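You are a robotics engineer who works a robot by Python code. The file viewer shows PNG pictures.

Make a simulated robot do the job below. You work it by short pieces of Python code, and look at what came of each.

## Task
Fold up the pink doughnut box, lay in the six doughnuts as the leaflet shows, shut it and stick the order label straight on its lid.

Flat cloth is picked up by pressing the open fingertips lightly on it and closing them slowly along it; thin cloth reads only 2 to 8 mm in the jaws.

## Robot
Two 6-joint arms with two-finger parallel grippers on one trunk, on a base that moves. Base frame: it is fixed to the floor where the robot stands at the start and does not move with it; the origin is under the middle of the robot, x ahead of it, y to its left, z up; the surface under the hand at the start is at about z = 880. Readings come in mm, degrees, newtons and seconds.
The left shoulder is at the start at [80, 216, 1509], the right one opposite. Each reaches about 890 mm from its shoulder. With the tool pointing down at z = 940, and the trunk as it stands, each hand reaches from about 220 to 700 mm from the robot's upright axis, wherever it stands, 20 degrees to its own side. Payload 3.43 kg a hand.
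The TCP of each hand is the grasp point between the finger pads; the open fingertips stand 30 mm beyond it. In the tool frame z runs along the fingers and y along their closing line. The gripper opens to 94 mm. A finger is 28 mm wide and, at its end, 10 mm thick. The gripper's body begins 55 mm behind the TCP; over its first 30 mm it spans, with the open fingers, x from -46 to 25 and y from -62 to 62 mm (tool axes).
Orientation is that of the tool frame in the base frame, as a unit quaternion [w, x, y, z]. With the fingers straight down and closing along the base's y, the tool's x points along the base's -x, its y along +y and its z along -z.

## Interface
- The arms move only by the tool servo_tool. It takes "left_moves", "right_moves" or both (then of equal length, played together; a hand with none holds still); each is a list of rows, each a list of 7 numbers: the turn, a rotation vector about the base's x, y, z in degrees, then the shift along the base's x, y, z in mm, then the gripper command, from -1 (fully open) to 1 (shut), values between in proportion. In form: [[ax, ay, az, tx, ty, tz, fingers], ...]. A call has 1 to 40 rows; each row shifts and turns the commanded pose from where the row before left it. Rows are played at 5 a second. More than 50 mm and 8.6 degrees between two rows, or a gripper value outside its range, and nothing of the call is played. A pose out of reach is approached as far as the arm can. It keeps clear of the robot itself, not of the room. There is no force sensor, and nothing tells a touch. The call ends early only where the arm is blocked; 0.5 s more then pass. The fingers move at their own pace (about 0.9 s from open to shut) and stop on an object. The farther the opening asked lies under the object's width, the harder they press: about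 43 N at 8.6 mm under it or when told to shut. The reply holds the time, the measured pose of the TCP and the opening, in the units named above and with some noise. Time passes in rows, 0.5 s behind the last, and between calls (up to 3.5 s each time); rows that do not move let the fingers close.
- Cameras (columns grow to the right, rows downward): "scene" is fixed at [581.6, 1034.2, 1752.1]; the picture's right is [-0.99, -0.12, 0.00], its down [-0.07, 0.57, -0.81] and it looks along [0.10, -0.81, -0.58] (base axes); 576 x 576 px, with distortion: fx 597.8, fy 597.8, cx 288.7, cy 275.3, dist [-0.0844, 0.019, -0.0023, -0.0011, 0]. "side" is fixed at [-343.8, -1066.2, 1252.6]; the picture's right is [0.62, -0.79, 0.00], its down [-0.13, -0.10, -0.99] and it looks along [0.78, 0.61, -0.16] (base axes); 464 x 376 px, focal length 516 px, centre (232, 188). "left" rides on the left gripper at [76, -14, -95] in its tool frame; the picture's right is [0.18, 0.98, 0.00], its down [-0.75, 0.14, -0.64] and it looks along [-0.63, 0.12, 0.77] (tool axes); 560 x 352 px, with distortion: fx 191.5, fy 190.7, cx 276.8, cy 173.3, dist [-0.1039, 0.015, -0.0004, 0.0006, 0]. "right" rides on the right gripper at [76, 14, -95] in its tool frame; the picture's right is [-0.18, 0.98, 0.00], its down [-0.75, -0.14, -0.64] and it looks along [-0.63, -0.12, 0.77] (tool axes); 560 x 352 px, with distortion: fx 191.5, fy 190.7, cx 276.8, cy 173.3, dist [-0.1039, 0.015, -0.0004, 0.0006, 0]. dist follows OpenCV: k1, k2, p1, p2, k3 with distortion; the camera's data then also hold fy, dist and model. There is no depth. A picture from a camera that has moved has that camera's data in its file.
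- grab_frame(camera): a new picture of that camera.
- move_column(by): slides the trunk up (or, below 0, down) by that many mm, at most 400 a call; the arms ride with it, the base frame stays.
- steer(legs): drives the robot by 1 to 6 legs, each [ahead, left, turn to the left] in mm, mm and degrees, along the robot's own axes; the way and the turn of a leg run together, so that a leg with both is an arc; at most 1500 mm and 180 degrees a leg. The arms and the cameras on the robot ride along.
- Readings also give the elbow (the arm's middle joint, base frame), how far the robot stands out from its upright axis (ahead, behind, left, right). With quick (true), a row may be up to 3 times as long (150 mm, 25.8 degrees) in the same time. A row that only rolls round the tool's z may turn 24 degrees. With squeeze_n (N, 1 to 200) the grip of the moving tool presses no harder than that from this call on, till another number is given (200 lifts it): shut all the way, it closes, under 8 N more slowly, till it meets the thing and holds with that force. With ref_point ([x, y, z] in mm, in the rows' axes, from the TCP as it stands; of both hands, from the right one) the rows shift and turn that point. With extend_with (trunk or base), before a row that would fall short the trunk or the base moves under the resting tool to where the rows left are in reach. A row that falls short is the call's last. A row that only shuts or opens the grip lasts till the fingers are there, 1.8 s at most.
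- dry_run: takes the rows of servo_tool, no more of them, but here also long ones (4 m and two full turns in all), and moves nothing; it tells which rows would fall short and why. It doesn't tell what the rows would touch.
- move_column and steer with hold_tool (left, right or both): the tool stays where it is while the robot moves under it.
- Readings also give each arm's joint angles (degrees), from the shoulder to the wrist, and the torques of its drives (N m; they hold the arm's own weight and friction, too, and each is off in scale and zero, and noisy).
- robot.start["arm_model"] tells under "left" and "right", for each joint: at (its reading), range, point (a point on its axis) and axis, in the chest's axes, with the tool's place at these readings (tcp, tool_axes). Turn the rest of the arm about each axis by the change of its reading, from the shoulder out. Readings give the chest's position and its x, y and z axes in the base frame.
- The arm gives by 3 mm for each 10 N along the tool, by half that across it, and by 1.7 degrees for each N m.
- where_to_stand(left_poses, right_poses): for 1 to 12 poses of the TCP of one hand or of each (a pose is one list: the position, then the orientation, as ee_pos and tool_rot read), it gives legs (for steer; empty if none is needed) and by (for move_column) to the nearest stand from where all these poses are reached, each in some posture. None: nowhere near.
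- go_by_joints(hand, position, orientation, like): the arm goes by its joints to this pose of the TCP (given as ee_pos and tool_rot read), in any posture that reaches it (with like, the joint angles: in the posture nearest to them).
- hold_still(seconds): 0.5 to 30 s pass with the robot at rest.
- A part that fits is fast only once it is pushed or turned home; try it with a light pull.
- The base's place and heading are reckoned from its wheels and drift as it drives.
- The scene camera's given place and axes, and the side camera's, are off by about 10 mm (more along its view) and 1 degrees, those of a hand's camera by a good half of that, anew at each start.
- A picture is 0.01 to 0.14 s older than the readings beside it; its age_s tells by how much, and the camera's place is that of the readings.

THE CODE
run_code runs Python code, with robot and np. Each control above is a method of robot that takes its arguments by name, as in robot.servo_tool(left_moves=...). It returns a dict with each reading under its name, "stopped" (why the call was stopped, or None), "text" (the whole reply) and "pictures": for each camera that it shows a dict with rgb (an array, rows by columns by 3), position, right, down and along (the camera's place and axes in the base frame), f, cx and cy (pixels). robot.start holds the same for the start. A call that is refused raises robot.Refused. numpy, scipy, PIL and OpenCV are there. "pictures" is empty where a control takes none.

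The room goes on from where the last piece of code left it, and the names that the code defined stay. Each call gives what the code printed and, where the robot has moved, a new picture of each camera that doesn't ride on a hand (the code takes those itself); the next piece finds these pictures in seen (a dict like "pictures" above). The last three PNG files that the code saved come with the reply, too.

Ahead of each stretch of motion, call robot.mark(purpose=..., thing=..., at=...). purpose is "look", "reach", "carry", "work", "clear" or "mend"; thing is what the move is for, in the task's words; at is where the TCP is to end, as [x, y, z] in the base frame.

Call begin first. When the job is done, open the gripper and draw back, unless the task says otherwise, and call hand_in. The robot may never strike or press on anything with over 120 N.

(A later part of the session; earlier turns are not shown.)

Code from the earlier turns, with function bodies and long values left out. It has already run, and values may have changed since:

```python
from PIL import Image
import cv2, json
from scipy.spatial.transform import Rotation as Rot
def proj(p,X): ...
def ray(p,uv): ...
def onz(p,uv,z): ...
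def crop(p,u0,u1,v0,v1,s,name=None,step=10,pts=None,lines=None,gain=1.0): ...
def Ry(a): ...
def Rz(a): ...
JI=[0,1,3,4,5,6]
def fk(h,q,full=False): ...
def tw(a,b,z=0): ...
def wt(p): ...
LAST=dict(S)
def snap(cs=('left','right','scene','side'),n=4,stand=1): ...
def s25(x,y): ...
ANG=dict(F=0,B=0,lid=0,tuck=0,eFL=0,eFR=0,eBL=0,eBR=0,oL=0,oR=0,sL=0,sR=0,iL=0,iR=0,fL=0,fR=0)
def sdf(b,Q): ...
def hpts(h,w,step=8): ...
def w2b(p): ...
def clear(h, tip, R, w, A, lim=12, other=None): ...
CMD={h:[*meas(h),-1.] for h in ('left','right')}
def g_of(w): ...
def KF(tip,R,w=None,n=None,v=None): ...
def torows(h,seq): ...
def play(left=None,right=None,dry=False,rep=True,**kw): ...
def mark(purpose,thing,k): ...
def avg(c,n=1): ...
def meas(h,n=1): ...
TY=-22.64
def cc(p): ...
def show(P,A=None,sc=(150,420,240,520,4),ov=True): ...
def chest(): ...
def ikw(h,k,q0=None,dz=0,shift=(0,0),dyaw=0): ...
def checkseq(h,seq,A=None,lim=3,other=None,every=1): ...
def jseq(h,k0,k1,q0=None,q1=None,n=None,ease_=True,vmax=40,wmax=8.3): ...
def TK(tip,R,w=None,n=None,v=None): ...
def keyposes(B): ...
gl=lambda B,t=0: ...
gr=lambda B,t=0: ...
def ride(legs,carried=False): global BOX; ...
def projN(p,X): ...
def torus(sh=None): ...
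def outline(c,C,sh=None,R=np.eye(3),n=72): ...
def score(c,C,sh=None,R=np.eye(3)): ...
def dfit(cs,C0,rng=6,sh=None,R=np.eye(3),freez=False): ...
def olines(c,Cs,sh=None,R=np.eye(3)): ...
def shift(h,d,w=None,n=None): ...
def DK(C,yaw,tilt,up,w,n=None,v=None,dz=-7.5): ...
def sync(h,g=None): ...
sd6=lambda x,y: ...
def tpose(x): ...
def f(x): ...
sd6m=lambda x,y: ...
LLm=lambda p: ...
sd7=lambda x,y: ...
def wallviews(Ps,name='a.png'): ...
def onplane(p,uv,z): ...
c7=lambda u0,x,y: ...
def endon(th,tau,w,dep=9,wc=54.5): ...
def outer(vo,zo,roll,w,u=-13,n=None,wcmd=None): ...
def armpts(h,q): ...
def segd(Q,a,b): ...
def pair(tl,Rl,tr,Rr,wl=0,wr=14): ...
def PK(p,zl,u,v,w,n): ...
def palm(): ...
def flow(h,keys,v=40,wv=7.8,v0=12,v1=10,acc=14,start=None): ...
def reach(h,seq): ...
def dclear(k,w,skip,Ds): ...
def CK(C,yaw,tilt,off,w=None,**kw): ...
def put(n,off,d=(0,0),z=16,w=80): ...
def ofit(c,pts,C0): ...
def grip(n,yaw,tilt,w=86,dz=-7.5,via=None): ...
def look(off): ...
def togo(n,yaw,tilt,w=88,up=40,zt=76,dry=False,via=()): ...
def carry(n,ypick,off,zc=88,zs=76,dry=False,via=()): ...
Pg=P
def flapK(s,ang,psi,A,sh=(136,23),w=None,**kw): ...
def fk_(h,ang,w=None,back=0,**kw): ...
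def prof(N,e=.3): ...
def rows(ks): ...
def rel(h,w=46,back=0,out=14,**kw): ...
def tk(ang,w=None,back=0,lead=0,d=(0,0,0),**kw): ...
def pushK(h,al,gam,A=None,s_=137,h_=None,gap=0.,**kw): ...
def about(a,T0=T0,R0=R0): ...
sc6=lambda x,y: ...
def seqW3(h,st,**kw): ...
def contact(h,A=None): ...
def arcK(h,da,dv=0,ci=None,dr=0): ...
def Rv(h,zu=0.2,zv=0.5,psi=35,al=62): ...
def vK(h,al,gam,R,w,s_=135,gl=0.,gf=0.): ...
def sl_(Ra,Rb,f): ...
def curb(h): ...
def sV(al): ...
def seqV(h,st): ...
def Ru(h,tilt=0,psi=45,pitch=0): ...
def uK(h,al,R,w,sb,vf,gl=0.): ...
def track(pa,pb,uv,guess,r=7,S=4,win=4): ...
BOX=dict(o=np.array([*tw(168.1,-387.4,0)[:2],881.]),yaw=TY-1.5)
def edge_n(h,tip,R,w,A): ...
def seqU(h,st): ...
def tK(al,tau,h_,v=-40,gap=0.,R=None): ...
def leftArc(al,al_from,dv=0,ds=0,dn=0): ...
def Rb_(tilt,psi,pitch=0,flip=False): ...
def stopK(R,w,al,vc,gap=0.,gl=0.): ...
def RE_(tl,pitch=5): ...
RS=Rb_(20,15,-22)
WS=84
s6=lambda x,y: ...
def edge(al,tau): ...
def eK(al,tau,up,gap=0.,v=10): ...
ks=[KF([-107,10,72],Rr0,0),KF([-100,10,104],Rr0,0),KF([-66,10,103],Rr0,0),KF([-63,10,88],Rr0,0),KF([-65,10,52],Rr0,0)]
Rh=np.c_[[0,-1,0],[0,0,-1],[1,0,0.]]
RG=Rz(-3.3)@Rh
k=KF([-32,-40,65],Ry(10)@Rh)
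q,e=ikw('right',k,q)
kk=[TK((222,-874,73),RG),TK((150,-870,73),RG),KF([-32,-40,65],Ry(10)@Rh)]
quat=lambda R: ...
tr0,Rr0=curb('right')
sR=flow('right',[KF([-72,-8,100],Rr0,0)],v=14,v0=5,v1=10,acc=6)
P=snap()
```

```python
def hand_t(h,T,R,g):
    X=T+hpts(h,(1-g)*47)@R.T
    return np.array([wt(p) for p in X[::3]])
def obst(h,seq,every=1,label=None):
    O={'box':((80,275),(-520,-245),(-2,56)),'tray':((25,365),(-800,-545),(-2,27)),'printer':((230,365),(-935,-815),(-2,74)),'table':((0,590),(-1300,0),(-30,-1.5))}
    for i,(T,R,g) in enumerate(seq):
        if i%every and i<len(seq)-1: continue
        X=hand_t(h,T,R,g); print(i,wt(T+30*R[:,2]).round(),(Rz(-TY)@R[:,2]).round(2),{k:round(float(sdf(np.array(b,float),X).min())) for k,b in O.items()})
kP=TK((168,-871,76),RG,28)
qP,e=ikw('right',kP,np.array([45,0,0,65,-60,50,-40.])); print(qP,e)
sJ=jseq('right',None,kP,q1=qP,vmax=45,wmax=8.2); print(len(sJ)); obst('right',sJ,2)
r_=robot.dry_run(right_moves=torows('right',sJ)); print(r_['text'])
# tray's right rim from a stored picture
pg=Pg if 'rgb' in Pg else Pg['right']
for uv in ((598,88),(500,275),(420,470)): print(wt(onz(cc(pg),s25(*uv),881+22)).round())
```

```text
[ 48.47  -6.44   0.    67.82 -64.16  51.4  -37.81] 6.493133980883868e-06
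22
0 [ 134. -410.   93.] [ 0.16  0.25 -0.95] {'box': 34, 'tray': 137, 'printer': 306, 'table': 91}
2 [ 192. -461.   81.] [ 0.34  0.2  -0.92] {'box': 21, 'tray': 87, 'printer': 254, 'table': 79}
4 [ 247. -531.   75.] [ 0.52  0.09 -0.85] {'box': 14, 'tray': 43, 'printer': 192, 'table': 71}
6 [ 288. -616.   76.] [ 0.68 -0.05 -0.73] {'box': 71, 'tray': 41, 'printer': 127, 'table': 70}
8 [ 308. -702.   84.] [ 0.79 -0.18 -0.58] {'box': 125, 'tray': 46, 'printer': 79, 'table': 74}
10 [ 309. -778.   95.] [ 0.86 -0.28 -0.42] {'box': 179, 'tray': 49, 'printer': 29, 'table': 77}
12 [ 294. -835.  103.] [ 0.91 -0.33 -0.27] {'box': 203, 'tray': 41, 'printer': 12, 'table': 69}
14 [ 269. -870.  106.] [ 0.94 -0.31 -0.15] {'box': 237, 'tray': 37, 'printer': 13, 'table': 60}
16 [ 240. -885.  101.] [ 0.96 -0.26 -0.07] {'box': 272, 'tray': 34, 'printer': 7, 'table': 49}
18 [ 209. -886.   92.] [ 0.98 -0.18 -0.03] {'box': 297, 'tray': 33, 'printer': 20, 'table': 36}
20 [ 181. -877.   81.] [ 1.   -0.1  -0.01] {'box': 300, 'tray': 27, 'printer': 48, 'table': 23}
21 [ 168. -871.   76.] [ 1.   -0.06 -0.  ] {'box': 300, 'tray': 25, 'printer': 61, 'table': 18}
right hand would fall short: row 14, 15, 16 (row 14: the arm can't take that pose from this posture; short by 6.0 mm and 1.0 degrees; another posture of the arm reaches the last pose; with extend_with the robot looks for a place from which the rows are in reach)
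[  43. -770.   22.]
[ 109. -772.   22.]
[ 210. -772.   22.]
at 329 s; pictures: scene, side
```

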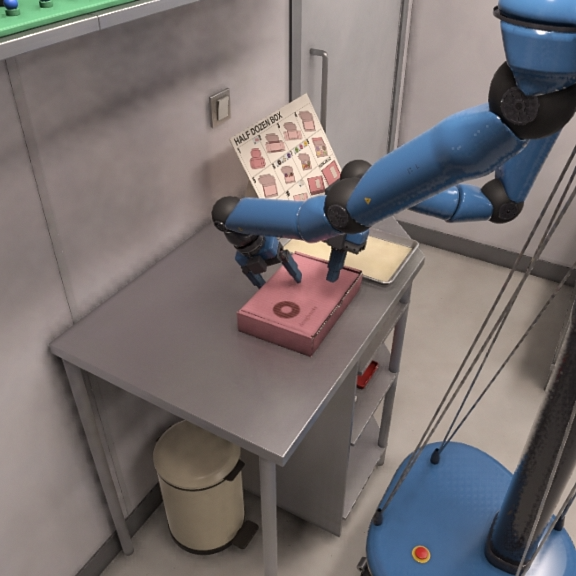

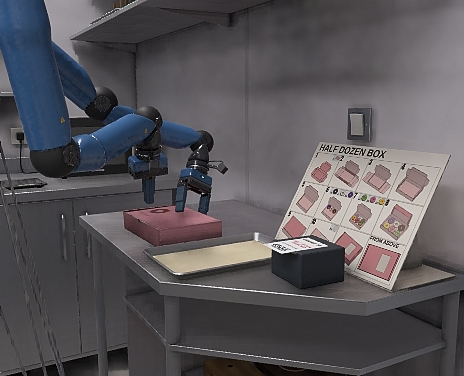

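```python
def jpath(h,Q,k1,g1,vmax=45,wmax=8.2,k0=None):
    "Bezier path in joint space through control points Q, corrected to the exact end poses"
    from scipy.special import comb
    k0=k0 or dict(T=CMD[h][0],R=CMD[h][1],g=CMD[h][2]); c,A=chest(); Q=np.array(Q,float); n=len(Q)-1
    def at(f):
        q=sum(comb(n,i)*f**i*(1-f)**(n-i)*Q[i] for i in range(n+1)); T,R=fk(h,q); return c+A@T,A@R,q
    F=np.linspace(0,1,400); S=[at(f) for f in F]
    ds=np.array([max(np.linalg.norm(b[0]-a[0])/vmax,np.degrees(Rot.from_matrix(b[1]@a[1].T).magnitude())/wmax) for a,b in zip(S[:-1],S[1:])])
    s=np.r_[0,np.cumsum(ds)]; sp=np.minimum(1,np.minimum(np.sqrt(.09+.7*s[:-1]),np.sqrt(.06+.5*(s[-1]-s[1:])))); t=np.r_[0,np.cumsum(ds/sp)]
    N=int(np.ceil(t[-1])); fs=np.interp(np.linspace(0,t[-1],N+1)[1:],t,F)
    da,db=k0['T']-S[0][0],k1['T']-S[-1][0]; o=[]; qs=[]
    for f in fs:
        T,R,q=at(f); u,_,vt_=np.linalg.svd(R); o.append((T+da*(1-f)+db*f,u@vt_,k0['g']+(g1-k0['g'])*f)); qs.append(q)
    o[-1]=(k1['T'],k1['R'],g1)
    return o,np.array(qs)
qa,e=ikw('right',dict(T=CMD['right'][0],R=CMD['right'][1])); print(qa.round(1))
res={}
for c1,c2 in (([-25,-8,0,118,0,-65,-70],[30,-25,0,105,-5,45,-85]),([-20,-10,0,118,-5,-60,-70],[35,-25,0,102,-20,45,-75]),([-20,-10,0,118,5,-50,-75],[25,-25,0,105,5,55,-95])):
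    s_,qs=jpath('right',[qa,c1,c2,qP],kP,g_of(28)); res[len(res)]=s_
    print(len(s_)); print(qs[:,[4,5]].round().T); obst('right',s_,3)
    print(robot.dry_run(right_moves=torows('right',s_))['text'])
```

```text
[-32.6   6.1   0.  100.9  10.1 -94.7 -56. ]
19
[[  9.   8.   6.   4.   3.   1.  -0.  -2.  -4.  -7.  -9. -13. -17. -24. -35. -47. -55. -61. -64.]
 [-92. -86. -78. -70. -62. -54. -45. -37. -28. -19. -10.  -0.  10.  23.  37.  46.  50.  51.  51.]]
0 [ 116. -398.  102.] [ 0.14  0.28 -0.95] {'box': 42, 'tray': 148, 'printer': 320, 'table': 100}
3 [ 188. -456.  119.] [ 0.49  0.3  -0.81] {'box': 57, 'tray': 115, 'printer': 256, 'table': 115}
6 [ 250. -555.  150.] [ 0.8   0.18 -0.57] {'box': 88, 'tray': 112, 'printer': 184, 'table': 141}
9 [ 271. -675.  187.] [ 0.96 -0.04 -0.26] {'box': 154, 'tray': 123, 'printer': 136, 'table': 151}
12 [ 238. -793.  217.] [ 0.97 -0.23  0.08] {'box': 215, 'tray': 117, 'printer': 111, 'table': 146}
15 [ 175. -861.  153.] [ 0.97 -0.15  0.19] {'box': 285, 'tray': 44, 'printer': 76, 'table': 67}
18 [ 168. -871.   76.] [ 1.   -0.06  0.  ] {'box': 300, 'tray': 25, 'printer': 61, 'table': 18}
right hand would fall short: row 13, 14 (row 13: the arm can't take that pose from this posture; short by 38.0 mm and 7.0 degrees; another posture of the arm reaches the last pose; with extend_with the robot looks for a place from which the rows are in reach)
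18
[[  9.   7.   4.   2.  -0.  -3.  -5.  -8. -10. -13. -17. -21. -27. -36. -47. -56. -61. -64.]
 [-92. -86. -79. -71. -63. -55. -46. -38. -29. -19.  -9.   2.  15.  31.  43.  49.  51.  51.]]
0 [ 118. -401.  101.] [ 0.14  0.27 -0.95] {'box': 41, 'tray': 148, 'printer': 317, 'table': 98}
3 [ 192. -475.  112.] [ 0.5   0.25 -0.83] {'box': 51, 'tray': 98, 'printer': 244, 'table': 108}
6 [ 251. -585.  140.] [ 0.8   0.09 -0.59] {'box': 94, 'tray': 103, 'printer': 171, 'table': 132}
9 [ 264. -708.  177.] [ 0.95 -0.12 -0.27] {'box': 169, 'tray': 115, 'printer': 132, 'table': 143}
12 [ 221. -820.  203.] [ 0.96 -0.26  0.09] {'box': 230, 'tray': 104, 'printer': 108, 'table': 133}
15 [ 169. -865.  117.] [ 0.99 -0.11  0.1 ] {'box': 290, 'tray': 32, 'printer': 62, 'table': 43}
17 [ 168. -871.   76.] [ 1.   -0.06  0.  ] {'box': 300, 'tray': 25, 'printer': 61, 'table': 18}
right hand would fall short: row 12, 13 (row 12: the arm can't take that pose from this posture; short by 6.0 mm and 1.0 degrees; another posture of the arm reaches the last pose; with extend_with the robot looks for a place from which the rows are in reach)
21
[[ 10.   9.   8.   8.   7.   6.   5.   4.   3.   1.  -1.  -3.  -6. -10. -16. -26. -38. -48. -56. -61. -64.]
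 [-92. -86. -78. -70. -62. -54. -46. -37. -29. -21. -13.  -4.   5.  15.  26.  38.  46.  50.  51.  51.  51.]]
0 [ 117. -396.  102.] [ 0.13  0.28 -0.95] {'box': 42, 'tray': 147, 'printer': 320, 'table': 99}
3 [ 184. -436.  122.] [ 0.47  0.36 -0.81] {'box': 59, 'tray': 131, 'printer': 268, 'table': 117}
6 [ 246. -515.  158.] [ 0.78  0.29 -0.56] {'box': 92, 'tray': 122, 'printer': 205, 'table': 149}
9 [ 274. -620.  200.] [ 0.96  0.09 -0.25] {'box': 138, 'tray': 134, 'printer': 150, 'table': 163}
12 [ 256. -732.  237.] [ 0.99 -0.13  0.07] {'box': 195, 'tray': 138, 'printer': 138, 'table': 166}
15 [ 192. -829.  230.] [ 0.92 -0.19  0.34] {'box': 249, 'tray': 88, 'printer': 117, 'table': 106}
18 [ 171. -862.  113.] [ 0.99 -0.08  0.11] {'box': 290, 'tray': 30, 'printer': 58, 'table': 38}
20 [ 168. -871.   76.] [ 1.   -0.06  0.  ] {'box': 300, 'tray': 25, 'printer': 61, 'table': 18}
every row is in reach
at 329 s; pictures: scene, side
```

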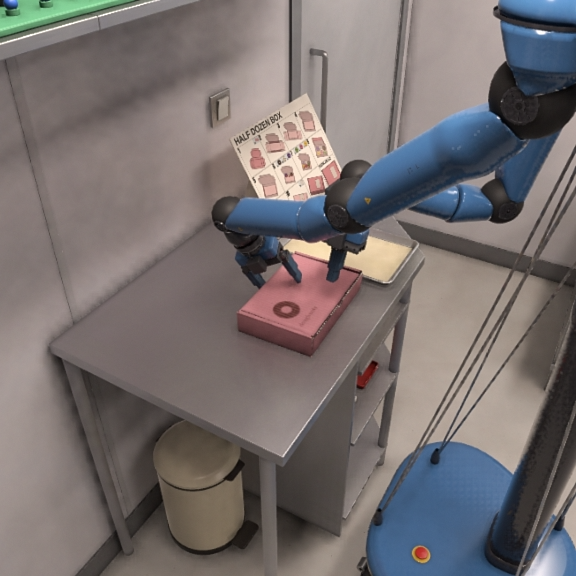

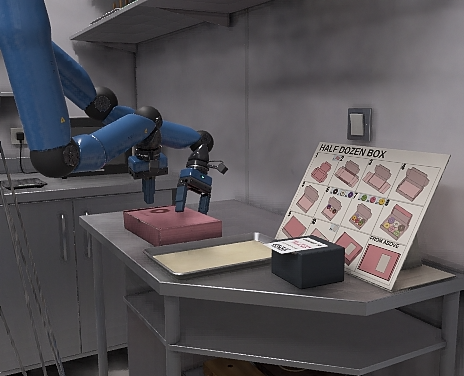

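```python
res={}
for c1,c2 in (([-18,-6,0,100,3,-45,-75],[15,-22,0,85,8,55,-100]),([-20,-8,0,106,3,-45,-75],[22,-22,0,88,8,55,-98]),([-20,-8,0,106,-3,-45,-75],[22,-22,0,90,14,60,-100]),([-22,-8,0,110,0,-50,-75],[25,-24,0,92,12,55,-100])):
    s_,qs=jpath('right',[qa,c1,c2,qP],kP,g_of(28)); res[len(res)]=s_
    print(len(s_)); obst('right',s_,3)
    print(robot.dry_run(right_moves=torows('right',s_))['text'])
RP=Ry(10)@Rh
rest=rows([TK((222,-874,73),RG,0),TK((200,-873,115),RG,0),TK((180,-760,120),RG,0),TK((165,-650,120),Rh,0),TK((155,-540,115),Rh,0),TK((150,-470,105),Rh,0),KF([-32,-40,90],RP,0),KF([-32,-40,64],RP,0),KF([-70,-40,70],RP,0)])
print(robot.dry_run(right_moves=torows('right',s_+rest))['text'],len(s_))
```

```text
18
0 [ 120. -398.   95.] [ 0.14  0.28 -0.95] {'box': 35, 'tray': 141, 'printer': 316, 'table': 93}
3 [ 199. -451.   81.] [ 0.49  0.32 -0.81] {'box': 19, 'tray': 94, 'printer': 241, 'table': 76}
6 [ 257. -543.   90.] [ 0.8   0.22 -0.56] {'box': 29, 'tray': 53, 'printer': 157, 'table': 81}
9 [ 270. -654.  117.] [ 0.97  0.02 -0.25] {'box': 105, 'tray': 52, 'printer': 98, 'table': 80}
12 [ 231. -762.  150.] [ 0.98 -0.15  0.09] {'box': 179, 'tray': 49, 'printer': 69, 'table': 77}
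15 [ 174. -846.  107.] [ 0.99 -0.07  0.12] {'box': 275, 'tray': 15, 'printer': 53, 'table': 31}
17 [ 168. -871.   76.] [ 1.   -0.06  0.  ] {'box': 300, 'tray': 25, 'printer': 61, 'table': 18}
right hand would fall short: row 11 (row 11: the arm can't take that pose from this posture; short by 11.0 mm and 2.0 degrees; another posture of the arm reaches the last pose; with extend_with the robot looks for a place from which the rows are in reach)
18
0 [ 119. -397.   97.] [ 0.14  0.28 -0.95] {'box': 37, 'tray': 143, 'printer': 317, 'table': 95}
3 [ 197. -448.   94.] [ 0.5   0.34 -0.8 ] {'box': 32, 'tray': 104, 'printer': 247, 'table': 89}
6 [ 258. -544.  111.] [ 0.81  0.22 -0.54] {'box': 48, 'tray': 73, 'printer': 163, 'table': 102}
9 [ 272. -664.  141.] [ 0.98  0.   -0.22] {'box': 120, 'tray': 72, 'printer': 102, 'table': 101}
12 [ 228. -782.  171.] [ 0.97 -0.19  0.13] {'box': 193, 'tray': 65, 'printer': 80, 'table': 93}
15 [ 172. -855.  110.] [ 0.99 -0.08  0.12] {'box': 282, 'tray': 22, 'printer': 56, 'table': 33}
17 [ 168. -871.   76.] [ 1.   -0.06  0.  ] {'box': 300, 'tray': 25, 'printer': 61, 'table': 18}
every row is in reach
19
0 [ 119. -398.   97.] [ 0.14  0.27 -0.95] {'box': 37, 'tray': 144, 'printer': 317, 'table': 95}
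3 [ 197. -448.   95.] [ 0.5   0.32 -0.81] {'box': 33, 'tray': 104, 'printer': 249, 'table': 91}
6 [ 258. -536.  116.] [ 0.8   0.23 -0.55] {'box': 51, 'tray': 78, 'printer': 171, 'table': 107}
9 [ 276. -648.  150.] [ 0.97  0.03 -0.22] {'box': 113, 'tray': 81, 'printer': 108, 'table': 110}
12 [ 241. -763.  184.] [ 0.98 -0.17  0.12] {'box': 182, 'tray': 78, 'printer': 97, 'table': 107}
15 [ 174. -846.  142.] [ 0.97 -0.11  0.23] {'box': 272, 'tray': 26, 'printer': 68, 'table': 52}
18 [ 168. -871.   76.] [ 1.   -0.06  0.  ] {'box': 300, 'tray': 25, 'printer': 61, 'table': 18}
every row is in reach
19
0 [ 118. -397.   99.] [ 0.14  0.28 -0.95] {'box': 39, 'tray': 145, 'printer': 319, 'table': 96}
3 [ 191. -445.  101.] [ 0.48  0.33 -0.81] {'box': 40, 'tray': 111, 'printer': 254, 'table': 97}
6 [ 253. -535.  122.] [ 0.79  0.24 -0.56] {'box': 56, 'tray': 84, 'printer': 176, 'table': 113}
9 [ 271. -652.  151.] [ 0.97  0.03 -0.25] {'box': 118, 'tray': 86, 'printer': 113, 'table': 115}
12 [ 237. -770.  180.] [ 0.98 -0.19  0.07] {'box': 187, 'tray': 81, 'printer': 93, 'table': 110}
15 [ 171. -851.  140.] [ 0.97 -0.13  0.21] {'box': 274, 'tray': 27, 'printer': 69, 'table': 52}
18 [ 168. -871.   76.] [ 1.   -0.06  0.  ] {'box': 300, 'tray': 25, 'printer': 61, 'table': 18}
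every row is in reach
right hand would fall short: row 28 (row 28: the arm would meet the robot's body; short by 4.0 mm and 0.0 degrees; no clear posture reaches the last pose from here; it does with the base 0.0 mm ahead and 100.0 to the left; it does with the tool turned by [5.0, 14.0, 0.0] degrees about the base axes; with extend_with the robot looks for a place from which the rows are in reach) 19
at 329 s; pictures: scene, side
```

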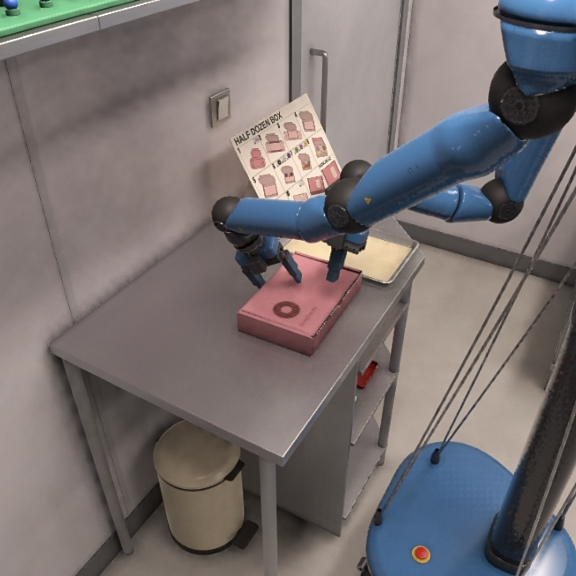

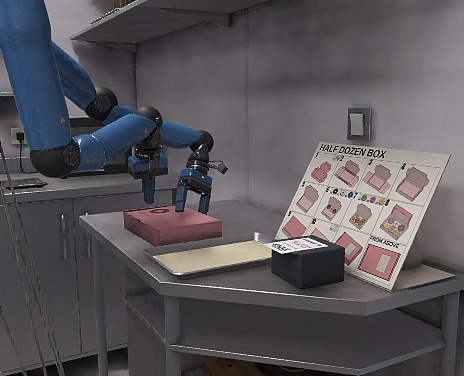

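```python
sR=res[3]; tl0,Rl0=curb('left')
RLp=Ry(-3)@np.c_[[0,-1,0],[-1,0,0],[0,0,-1.]]
k1=KF(tl0+[8,0,45],sl_(Rl0,RLp,.2),WS); k1['r']=20
k2=KF([45,-36,122],RLp,0)
sL0=flow('left',[k1,k2],v=16,v0=6,v1=6,acc=6); sL=[tuple(CMD['left'])]*7+sL0
reach('left',sL0); checkseq('left',sL0,ANG,lim=4)
for i in range(0,12):
    T,R,g=sR[i]; T2,R2,g2=sL[i]
    o=clear('right',w2b(T+30*R[:,2]),Rz(-BOX['yaw'])@R,(1-g)*47,ANG,lim=25,other=('left',w2b(T2+30*R2[:,2]),Rz(-BOX['yaw'])@R2,(1-g2)*47))
    print(i,[x for x in o if x[0]=='hand'])
print(len(sL),len(sR)); rr=play(sL,sR,dry=True)
```

```text
8 rows; ik err 0.0 q min [ -22.   23.   38.   -1. -104.  113.] max [ -8.  39.  83.  22. -94. 118.] max step [3. 3. 9. 5. 3. 1.]
0 [('B', 'tip-', -1.8), ('B', 'fing-', 3.5), ('lid', 'tip-', 2.5)]
1 [('B', 'tip-', -0.6), ('lid', 'tip-', 0.4)]
0 []
1 [('hand', 'tip-', 42.8)]
2 [('hand', 'tip+', 34.7), ('hand', 'tip-', 25.7), ('hand', 'fing-', 44.3)]
3 [('hand', 'tip+', 25.3), ('hand', 'fing+', 47.7), ('hand', 'tip-', 25.1), ('hand', 'fing-', 46.3)]
4 [('hand', 'tip+', 46.3)]
5 []
6 []
7 []
8 []
9 []
10 []
11 []
15 19
19 rows; every row is in reach
at 329 s; pictures: scene, side
```

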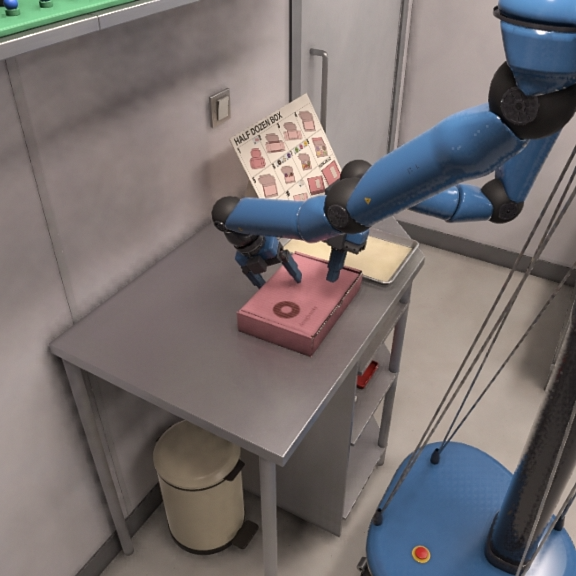

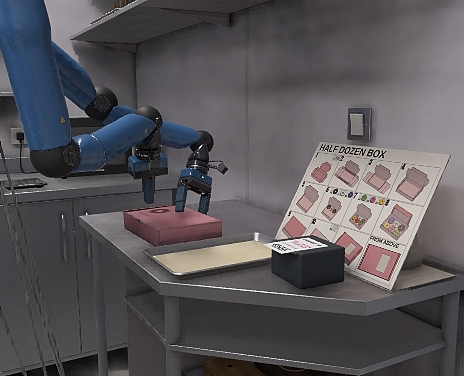

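```python
k1=KF(tl0+[17,0,45],sl_(Rl0,RLp,.15),WS); k1['r']=20
sL0=flow('left',[k1,k2],v=15,v0=6,v1=6,acc=6); sL=[tuple(CMD['left'])]*7+sL0
mark('reach','order label',sR[-1][0])
r=play(sL,sR)
P=snap()
crop(P['right'],0,560,0,352,2.5,'a.png',step=0,gain=1.1)
crop(P['left'],0,560,0,352,2.5,'b.png',step=0,gain=1.1)
crop(P['side'],180,380,190,320,7,'c.png',step=10,gain=1.3)
```

```text
t 334.2 chest z 1505.7
left tip(box) [ 44.93 -36.57 122.08] meas-cmd [-0.19 -0.43  0.08] rot [-0.25 -0.23 -0.18] w 0.0 q [ -22.   23.   84.   -1. -103.  113.]
right tip(box) [ -22.92 -488.48   77.52] meas-cmd [ 1.75 -0.31  1.62] rot [0.05 0.19 0.09] w 27.9 q [ 49.  -6.  68. -65.  52. -37.]
at 334 s; pictures: scene, side, a.png, b.png, c.png
```

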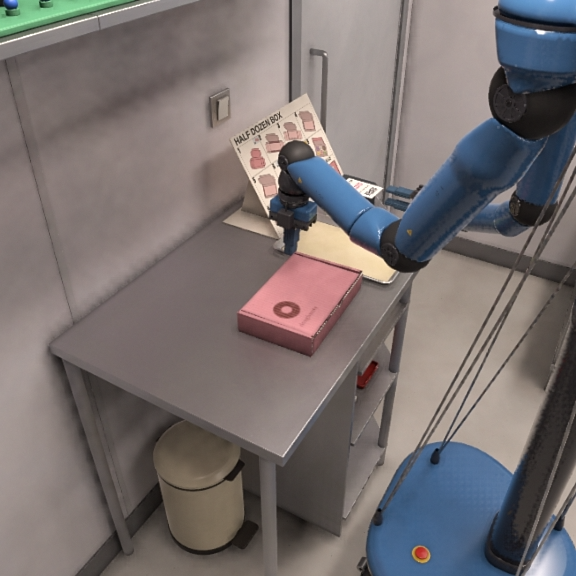

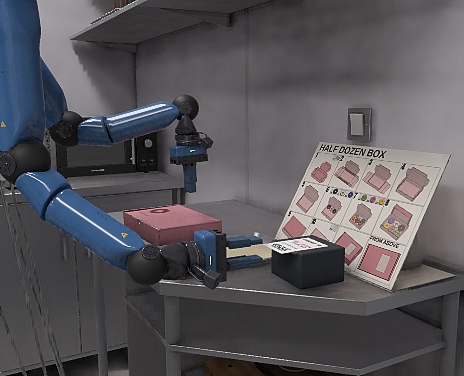

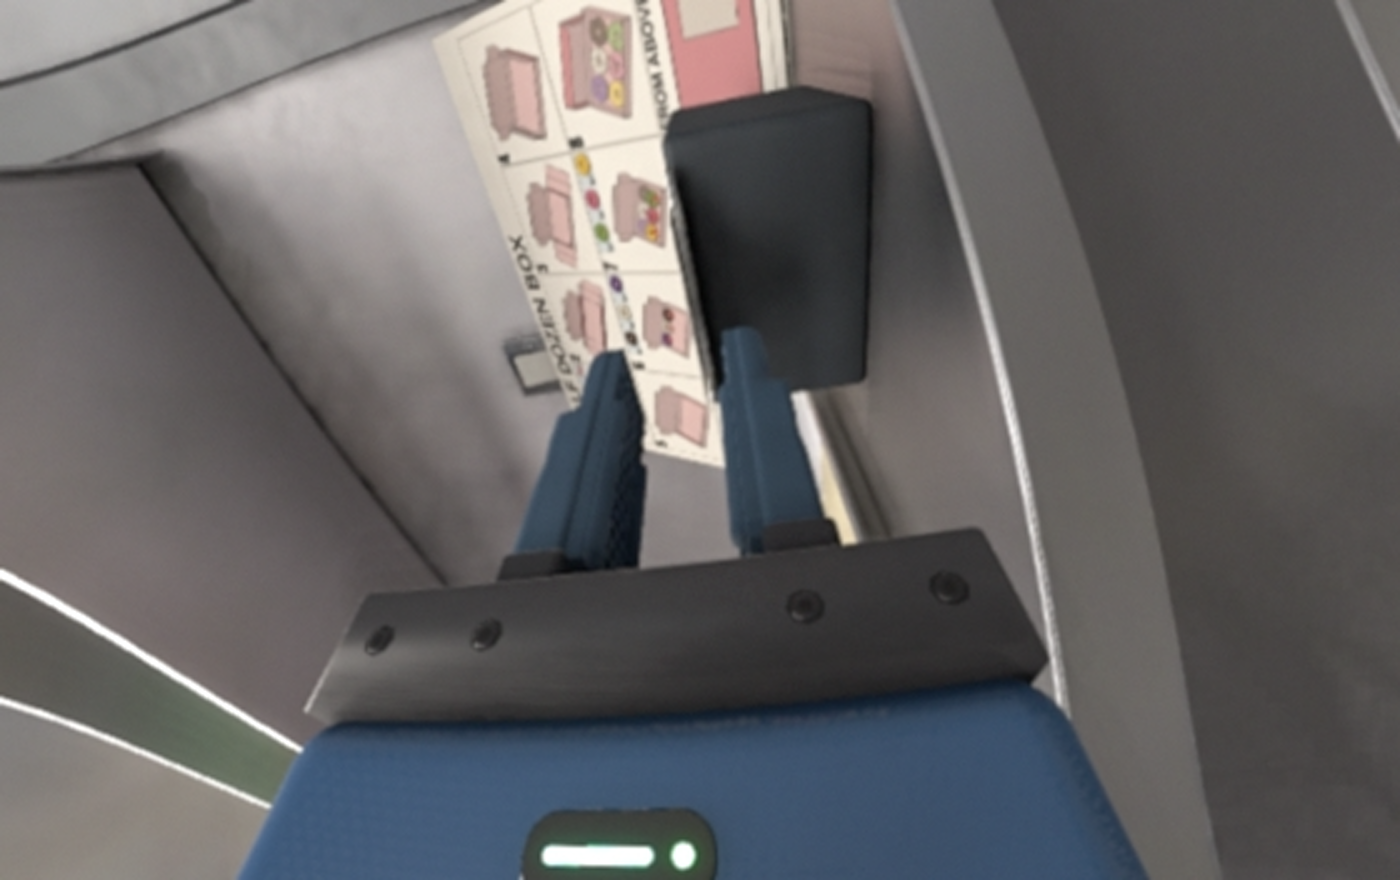

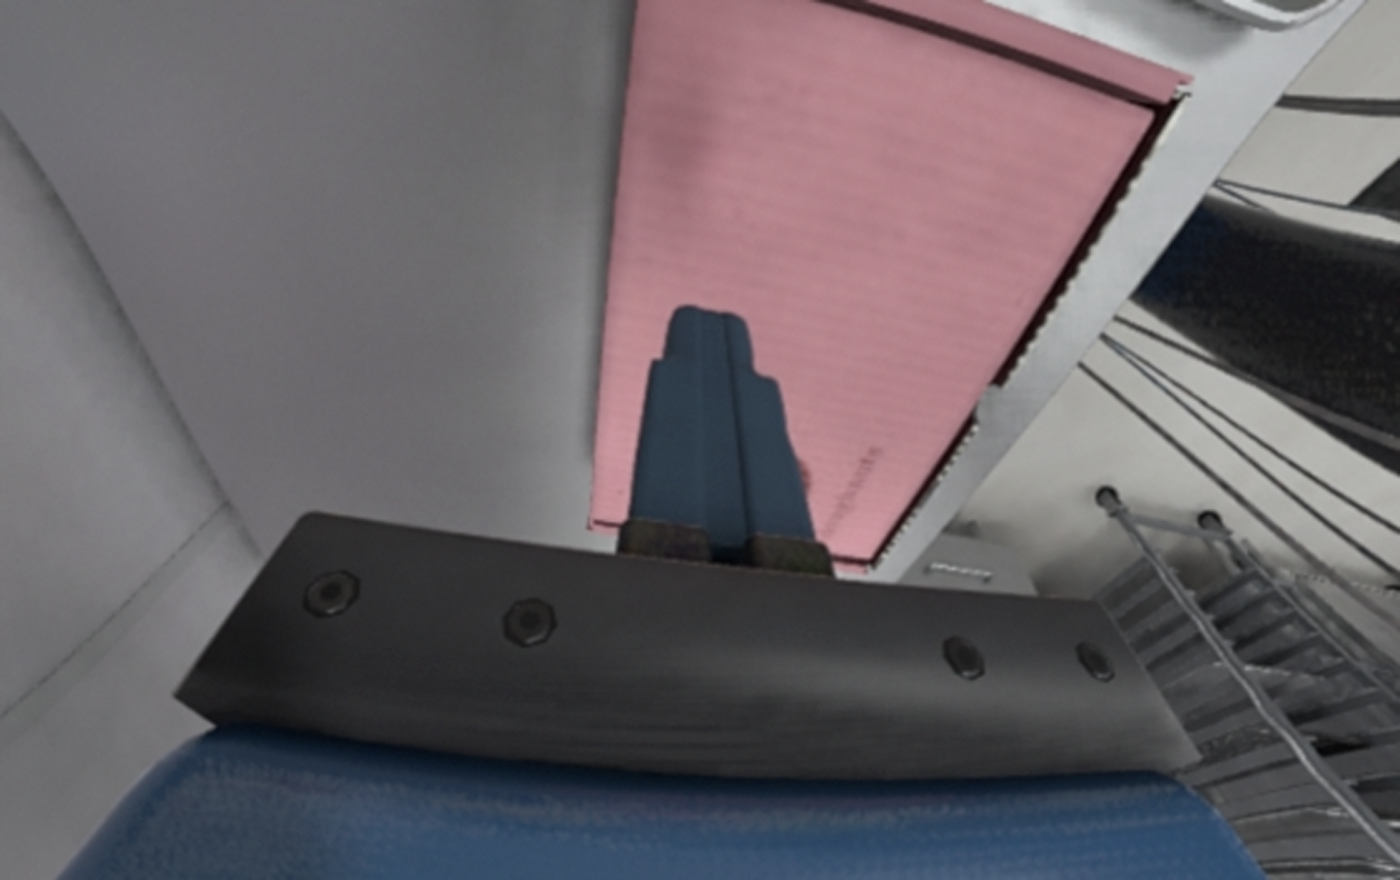

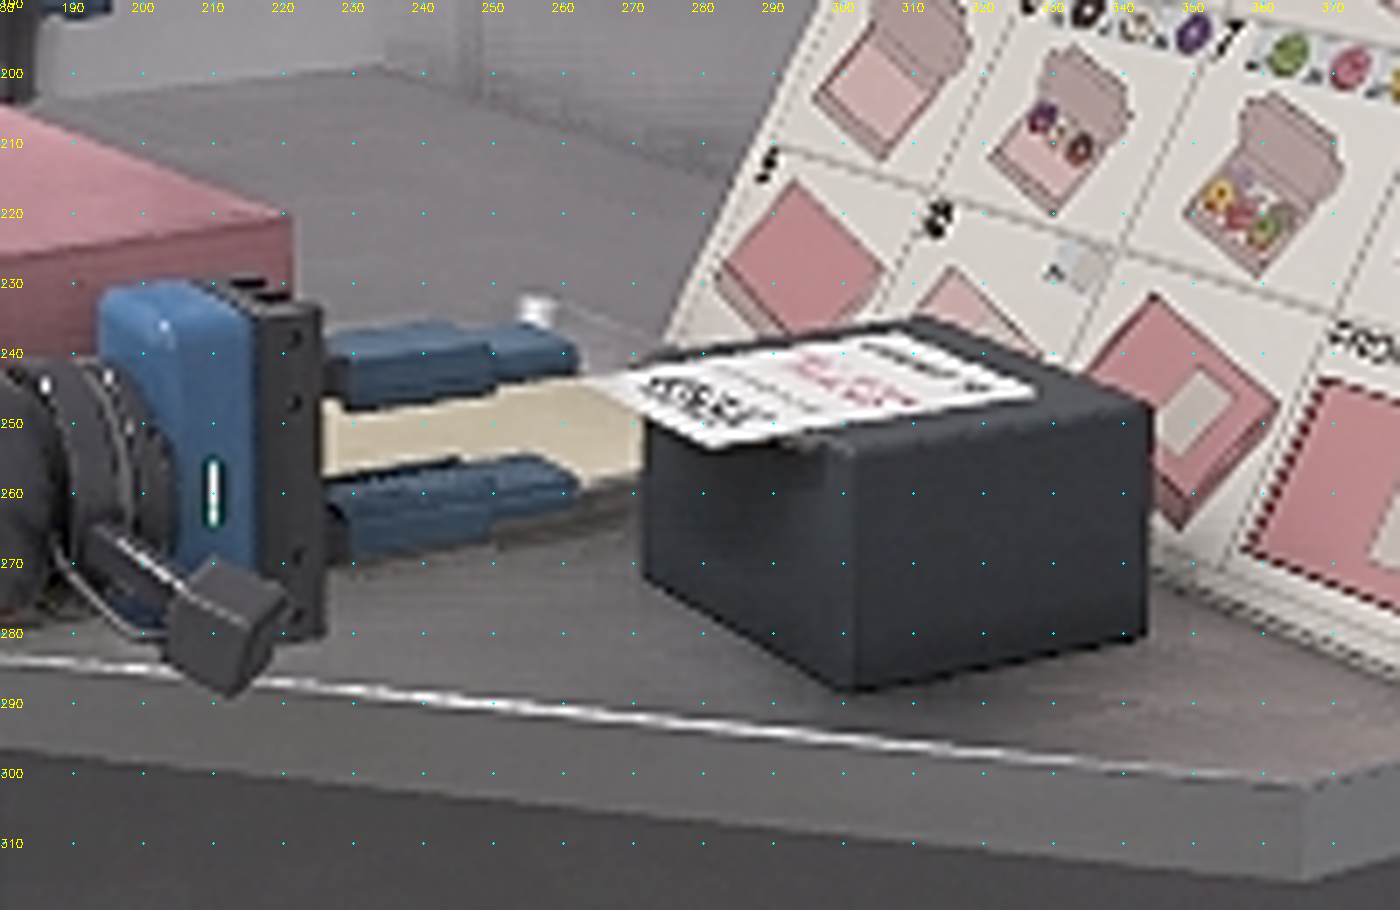

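```python
Rr=P['right']; q=cc(Rr); print(wt(q['position']))
LB=np.array([(200.5,-835),(195,-911.5),(307,-917),(314,-842),(200.5,-835)])
ls=[[proj(q,tw(a,b,73)) for a,b in LB]]
crop(Rr,240,360,25,175,8,'a.png',step=10,gain=1.8)
crop(Rr,240,360,25,175,8,'b.png',step=10,gain=1.8,lines=ls)
print(np.array(ls[0]).round(1))
for uv in ((269.5,83),(283,155)):
    d=ray(q,uv); 
    for a in (195,200): 
        p0=wt(q['position']); p1=wt(q['position']+100*d); t=(a-p0[0])/(p1[0]-p0[0]); print(uv,a,(p0+t*(p1-p0)).round(1))
```

```text
[  41.24 -943.43   62.36]
[[286.5 165.9]
 [271.2  89. ]
 [272.7  64.7]
 [282.7 118.8]
 [286.5 165.9]]
(269.5, 83) 195 [ 195.  -916.1   73.4]
(269.5, 83) 200 [ 200.  -915.2   73.7]
(283, 155) 195 [ 195.  -851.5   73.9]
(283, 155) 200 [ 200.  -848.5   74.3]
at 334 s; pictures: a.png, b.png
```

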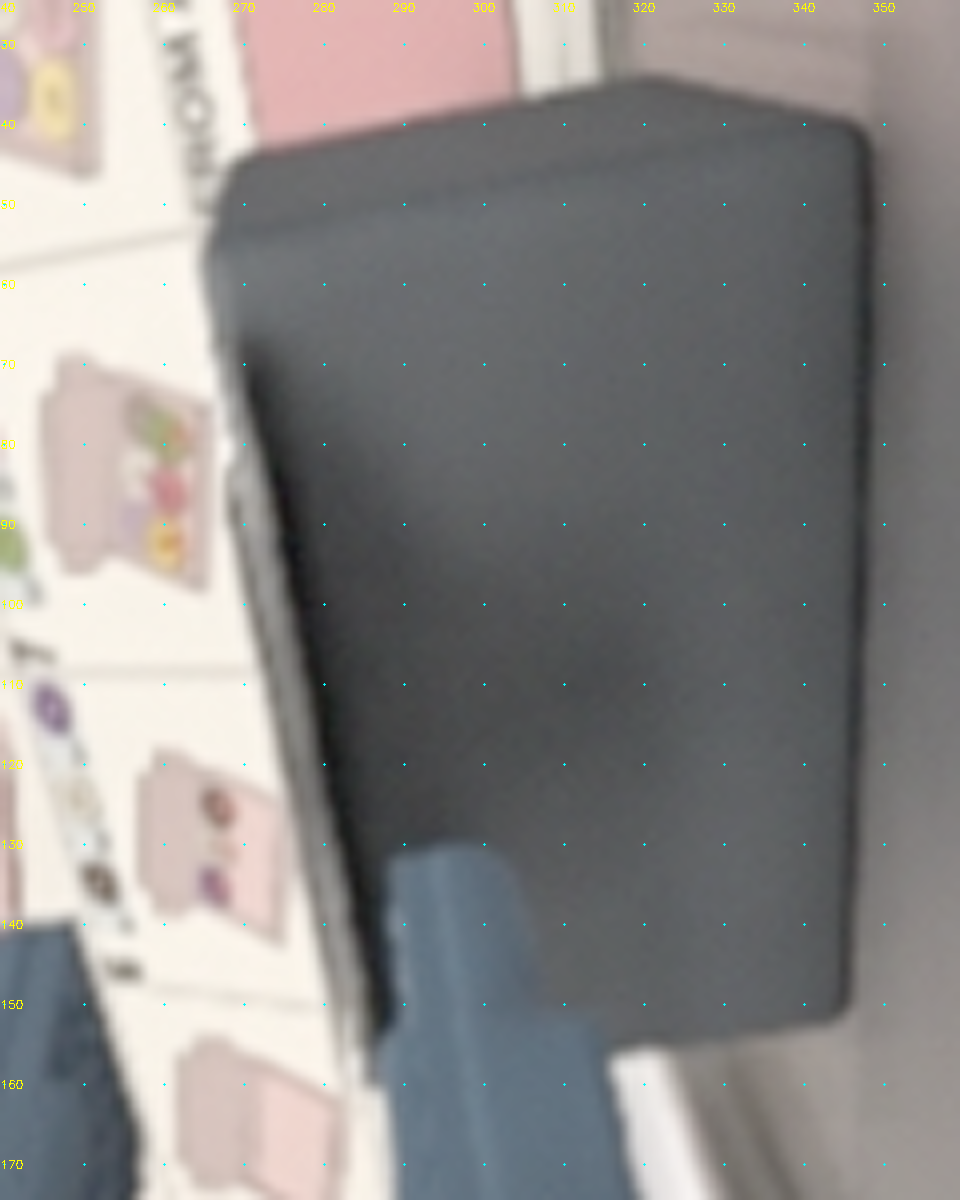

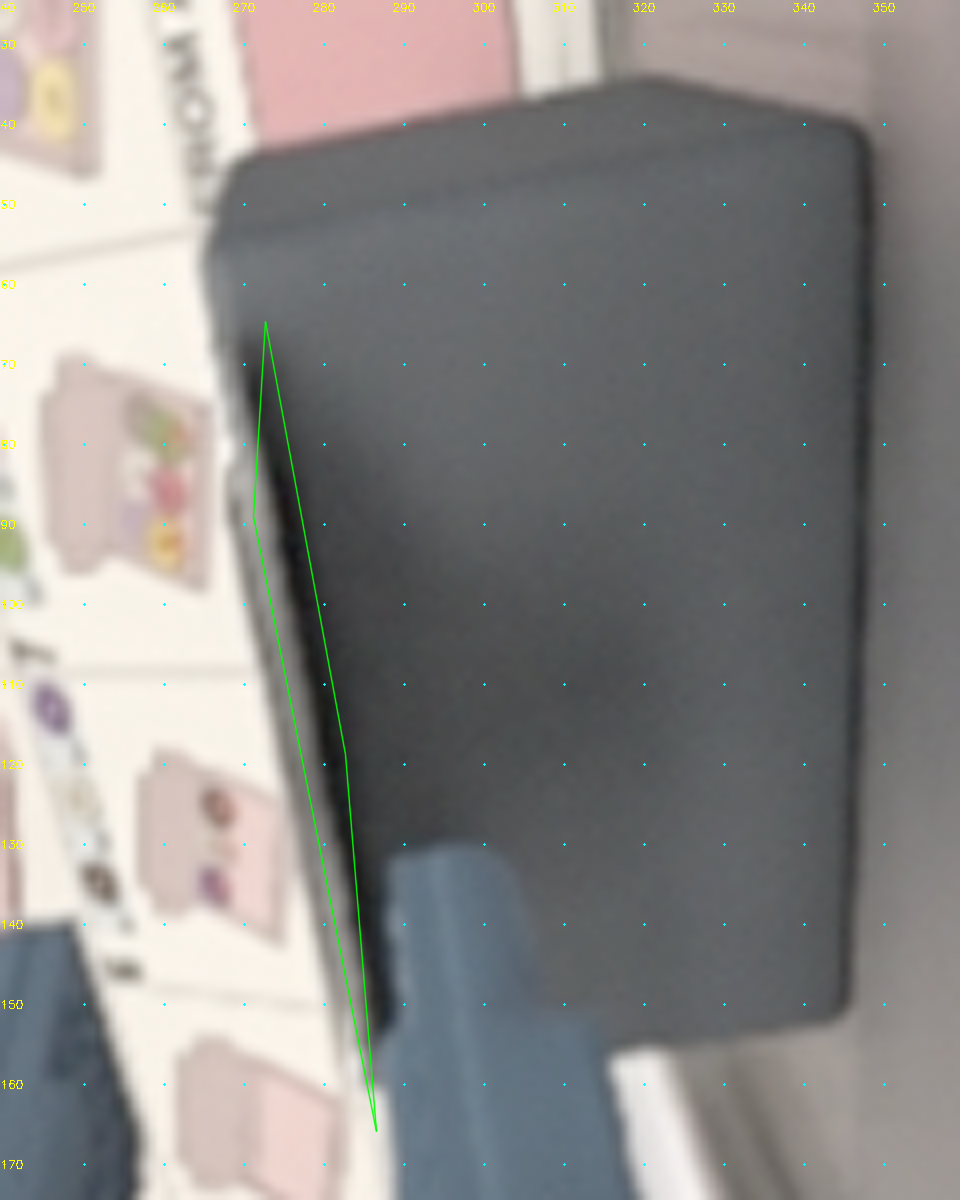

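```python
for uv in ((348.5,48),(347,100),(345.5,148)): print(wt(onz(q,uv,881-1.5)).round(1))
for uv in ((268.3,83),(282.5,158),(285.5,161)):
    d=ray(q,uv)
    p0=wt(q['position']); p1=wt(q['position']+100*d)
    print(uv,[(p0+(a-p0[0])/(p1[0]-p0[0])*(p1-p0)).round(1) for a in (195,200)])
print(wt(meas('right',4)[0]+30*meas('right',4)[1][:,2]))
# leaflet: rectify the FROM ABOVE panel from the side camera
S_=avg('side',12); src=np.float32([[368.2,243.6],[400.8,253.6],[389.3,281.0],[357.3,268.2]])
Hm=cv2.getPerspectiveTransform(src,np.float32([[50,50],[50+270*3,50],[50+270*3,50+185*3],[50,50+185*3]]))
im=cv2.warpPerspective(S_['rgb'],Hm,(910,655),flags=cv2.INTER_CUBIC); Image.fromarray(im).save('a.png')
g_=im[...,1].astype(float); m=(g_>np.percentile(g_[100:560,100:810],97)*.9); m[:90]=0; m[570:]=0; m[:,:100]=0; m[:,815:]=0
ys,xs=np.nonzero(m); print('label centre v,u',-(xs.mean()-455)/3,-(ys.mean()-327.5)/3,'size',(np.percentile(xs,99)-np.percentile(xs,1))/3,(np.percentile(ys,99)-np.percentile(ys,1))/3)
```

```text
[ 244.8 -925.8   -1.5]
[ 249.9 -874.9   -1.5]
[ 253.  -812.9   -1.5]
(268.3, 83) [array([ 195. , -916.3,   74.2]), array([ 200. , -915.4,   74.6])]
(282.5, 158) [array([ 195. , -848.4,   75. ]), array([ 200. , -845.3,   75.4])]
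(285.5, 161) [array([ 195. , -844.5,   72.7]), array([ 200. , -841.3,   73. ])]
[ 169.76 -871.21   77.52]
label centre v,u -36.55356521188719 0.01661022670928484 size 63.0 108.33333333333333
at 334 s; pictures: a.png
```

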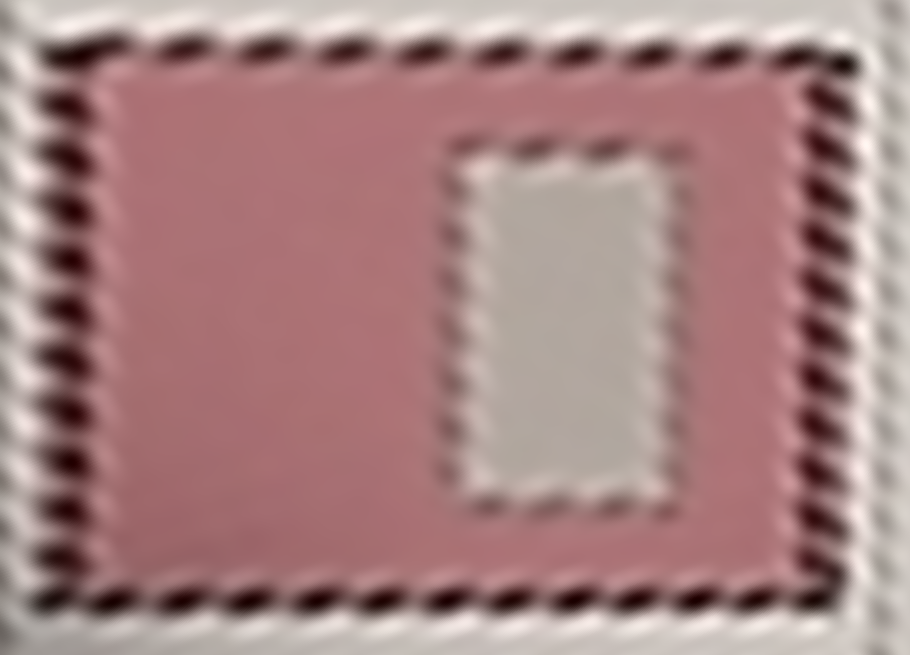

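```python
kG=TK((217.5,-877,73.3),RG,22)
sR=flow('right',[kG],v=14,v0=7,v1=5,acc=6); reach('right',sR)
mark('reach','order label',kG)
r=play(None,sR,rep=False)
P1=snap(('right','side'))
crop(P1['right'],180,400,0,230,4,'a.png',step=10,gain=1.5)
crop(P1['side'],230,350,220,290,10,'b.png',step=10,gain=1.3)
T,R=meas('right',4); print(wt(T+30*R[:,2]),LAST['right_gripper_width'])
```

```text
5 rows; ik err 0.0 q min [ 42.  -5.  60. -63.  47. -43.] max [ 47.   0.  67. -58.  51. -39.] max step [2. 2. 2. 2. 1. 1.]
[ 218.82 -876.7    73.54] 26.0
at 336 s; pictures: scene, side, a.png, b.png
```

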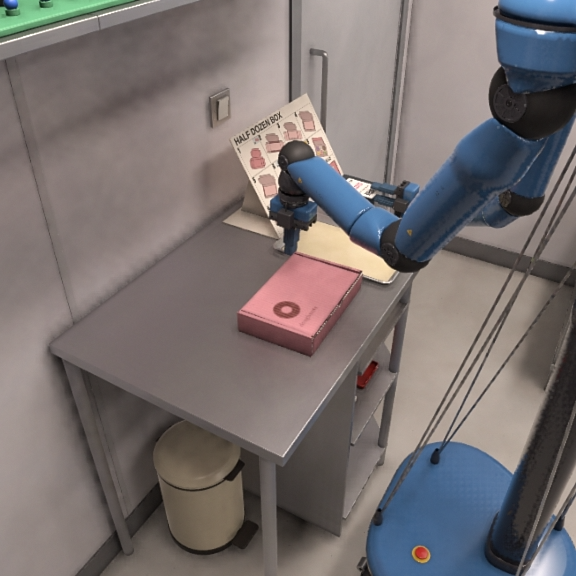

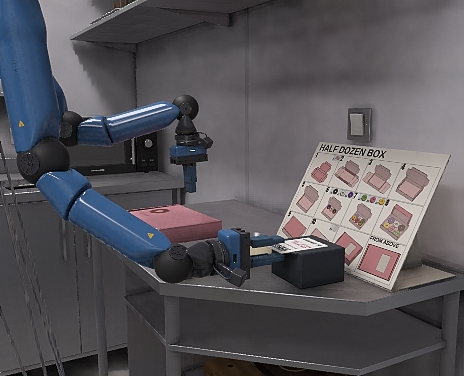

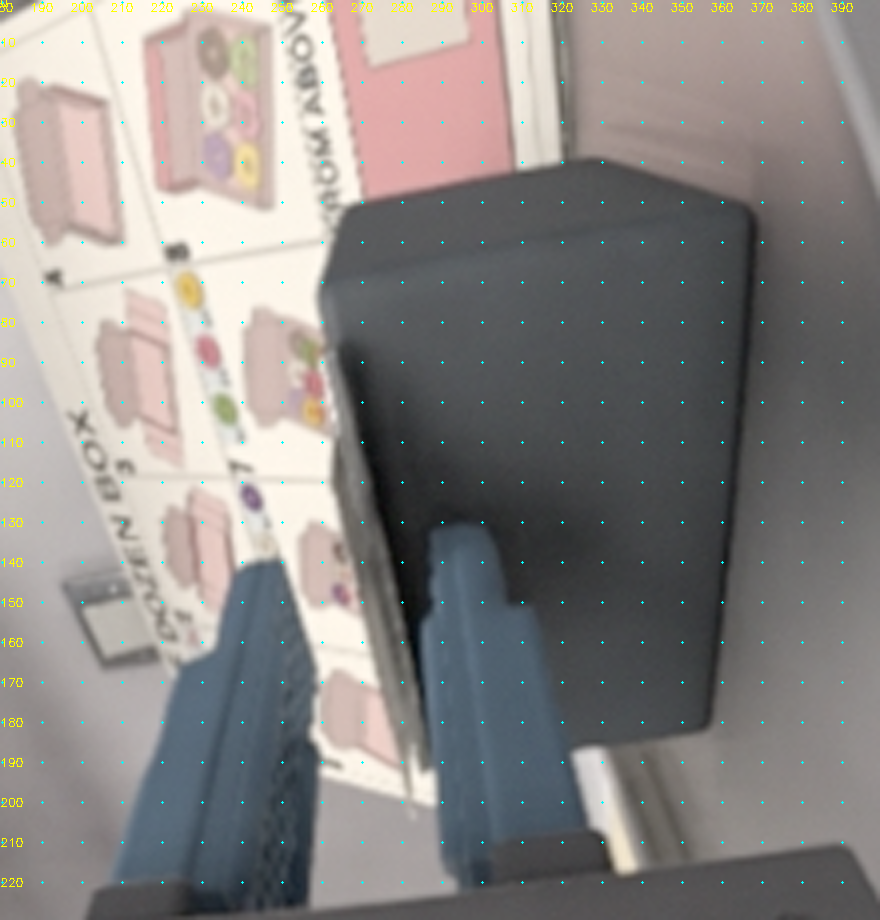

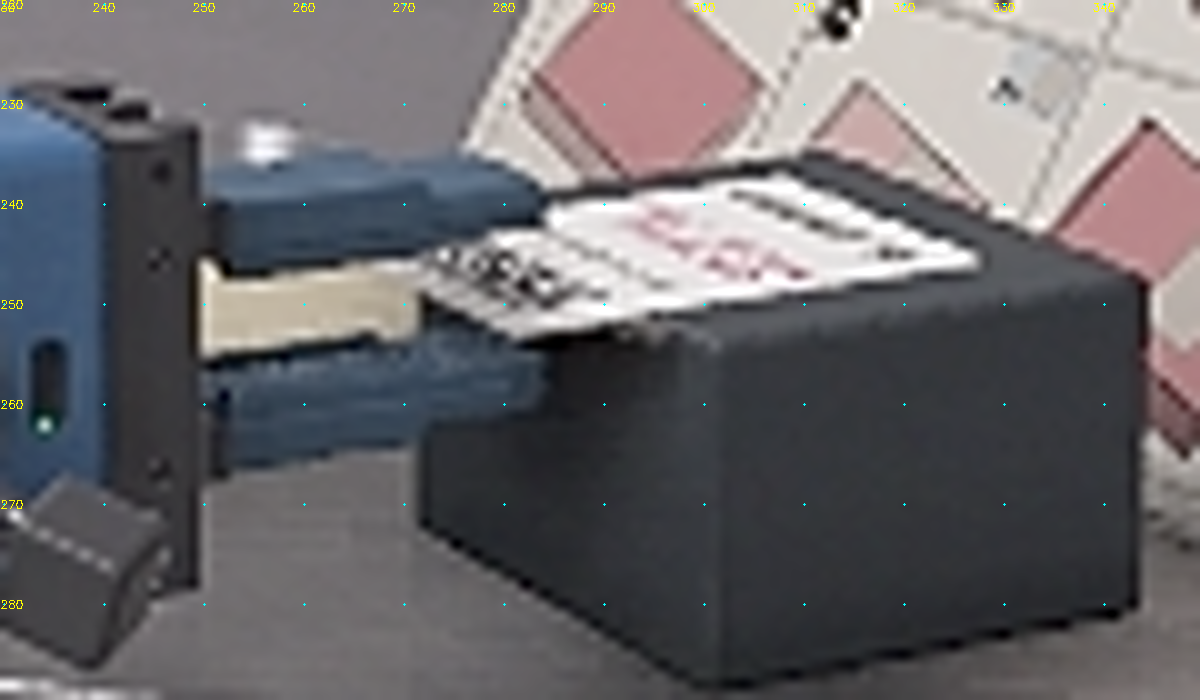

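```python
q1=cc(P1['right'])
def tri(obs):
    A_=np.zeros((3,3)); b_=np.zeros(3)
    for c,uv in obs:
        d=ray(c,uv); d=d/np.linalg.norm(d); M=np.eye(3)-np.outer(d,d); A_+=M; b_+=M@c['position']
    return np.linalg.solve(A_,b_)
FR_=tri([(q,(268.3,83)),(q1,(272,118))]); print('FR',wt(FR_))
for uv in ((272,118),(293,203)):
    d=ray(q1,uv); p0=wt(q1['position']); p1=wt(q1['position']+100*d)
    print(uv,[(p0+(a-p0[0])/(p1[0]-p0[0])*(p1-p0)).round(1) for a in (192,196,200,204)])
T,R,g=CMD['right']
r=play(None,[(T+[0,0,1.],R,g),(T+[0,0,1.],R,1.)],rep=False)
P2=snap(('right','side'))
crop(P2['right'],180,400,0,230,4,'a.png',step=10,gain=1.5)
crop(P2['side'],230,350,220,290,10,'b.png',step=10,gain=1.3)
TG,RGm=meas('right',4); print(wt(TG+30*RGm[:,2]),LAST['right_gripper_width'])
```

```text
FR [ 172.77 -919.92   69.39]
(272, 118) [array([ 192. , -912.8,   68.1]), array([ 196. , -911.3,   68.4]), array([ 200. , -909.9,   68.8]), array([ 204. , -908.5,   69.2])]
(293, 203) [array([ 192. , -845.4,   65.6]), array([ 196. , -841.3,   65.8]), array([ 200. , -837.2,   66.1]), array([ 204. , -833.1,   66.4])]
[ 219.07 -878.07   75.23] 0.3
at 337 s; pictures: scene, side, a.png, b.png
```

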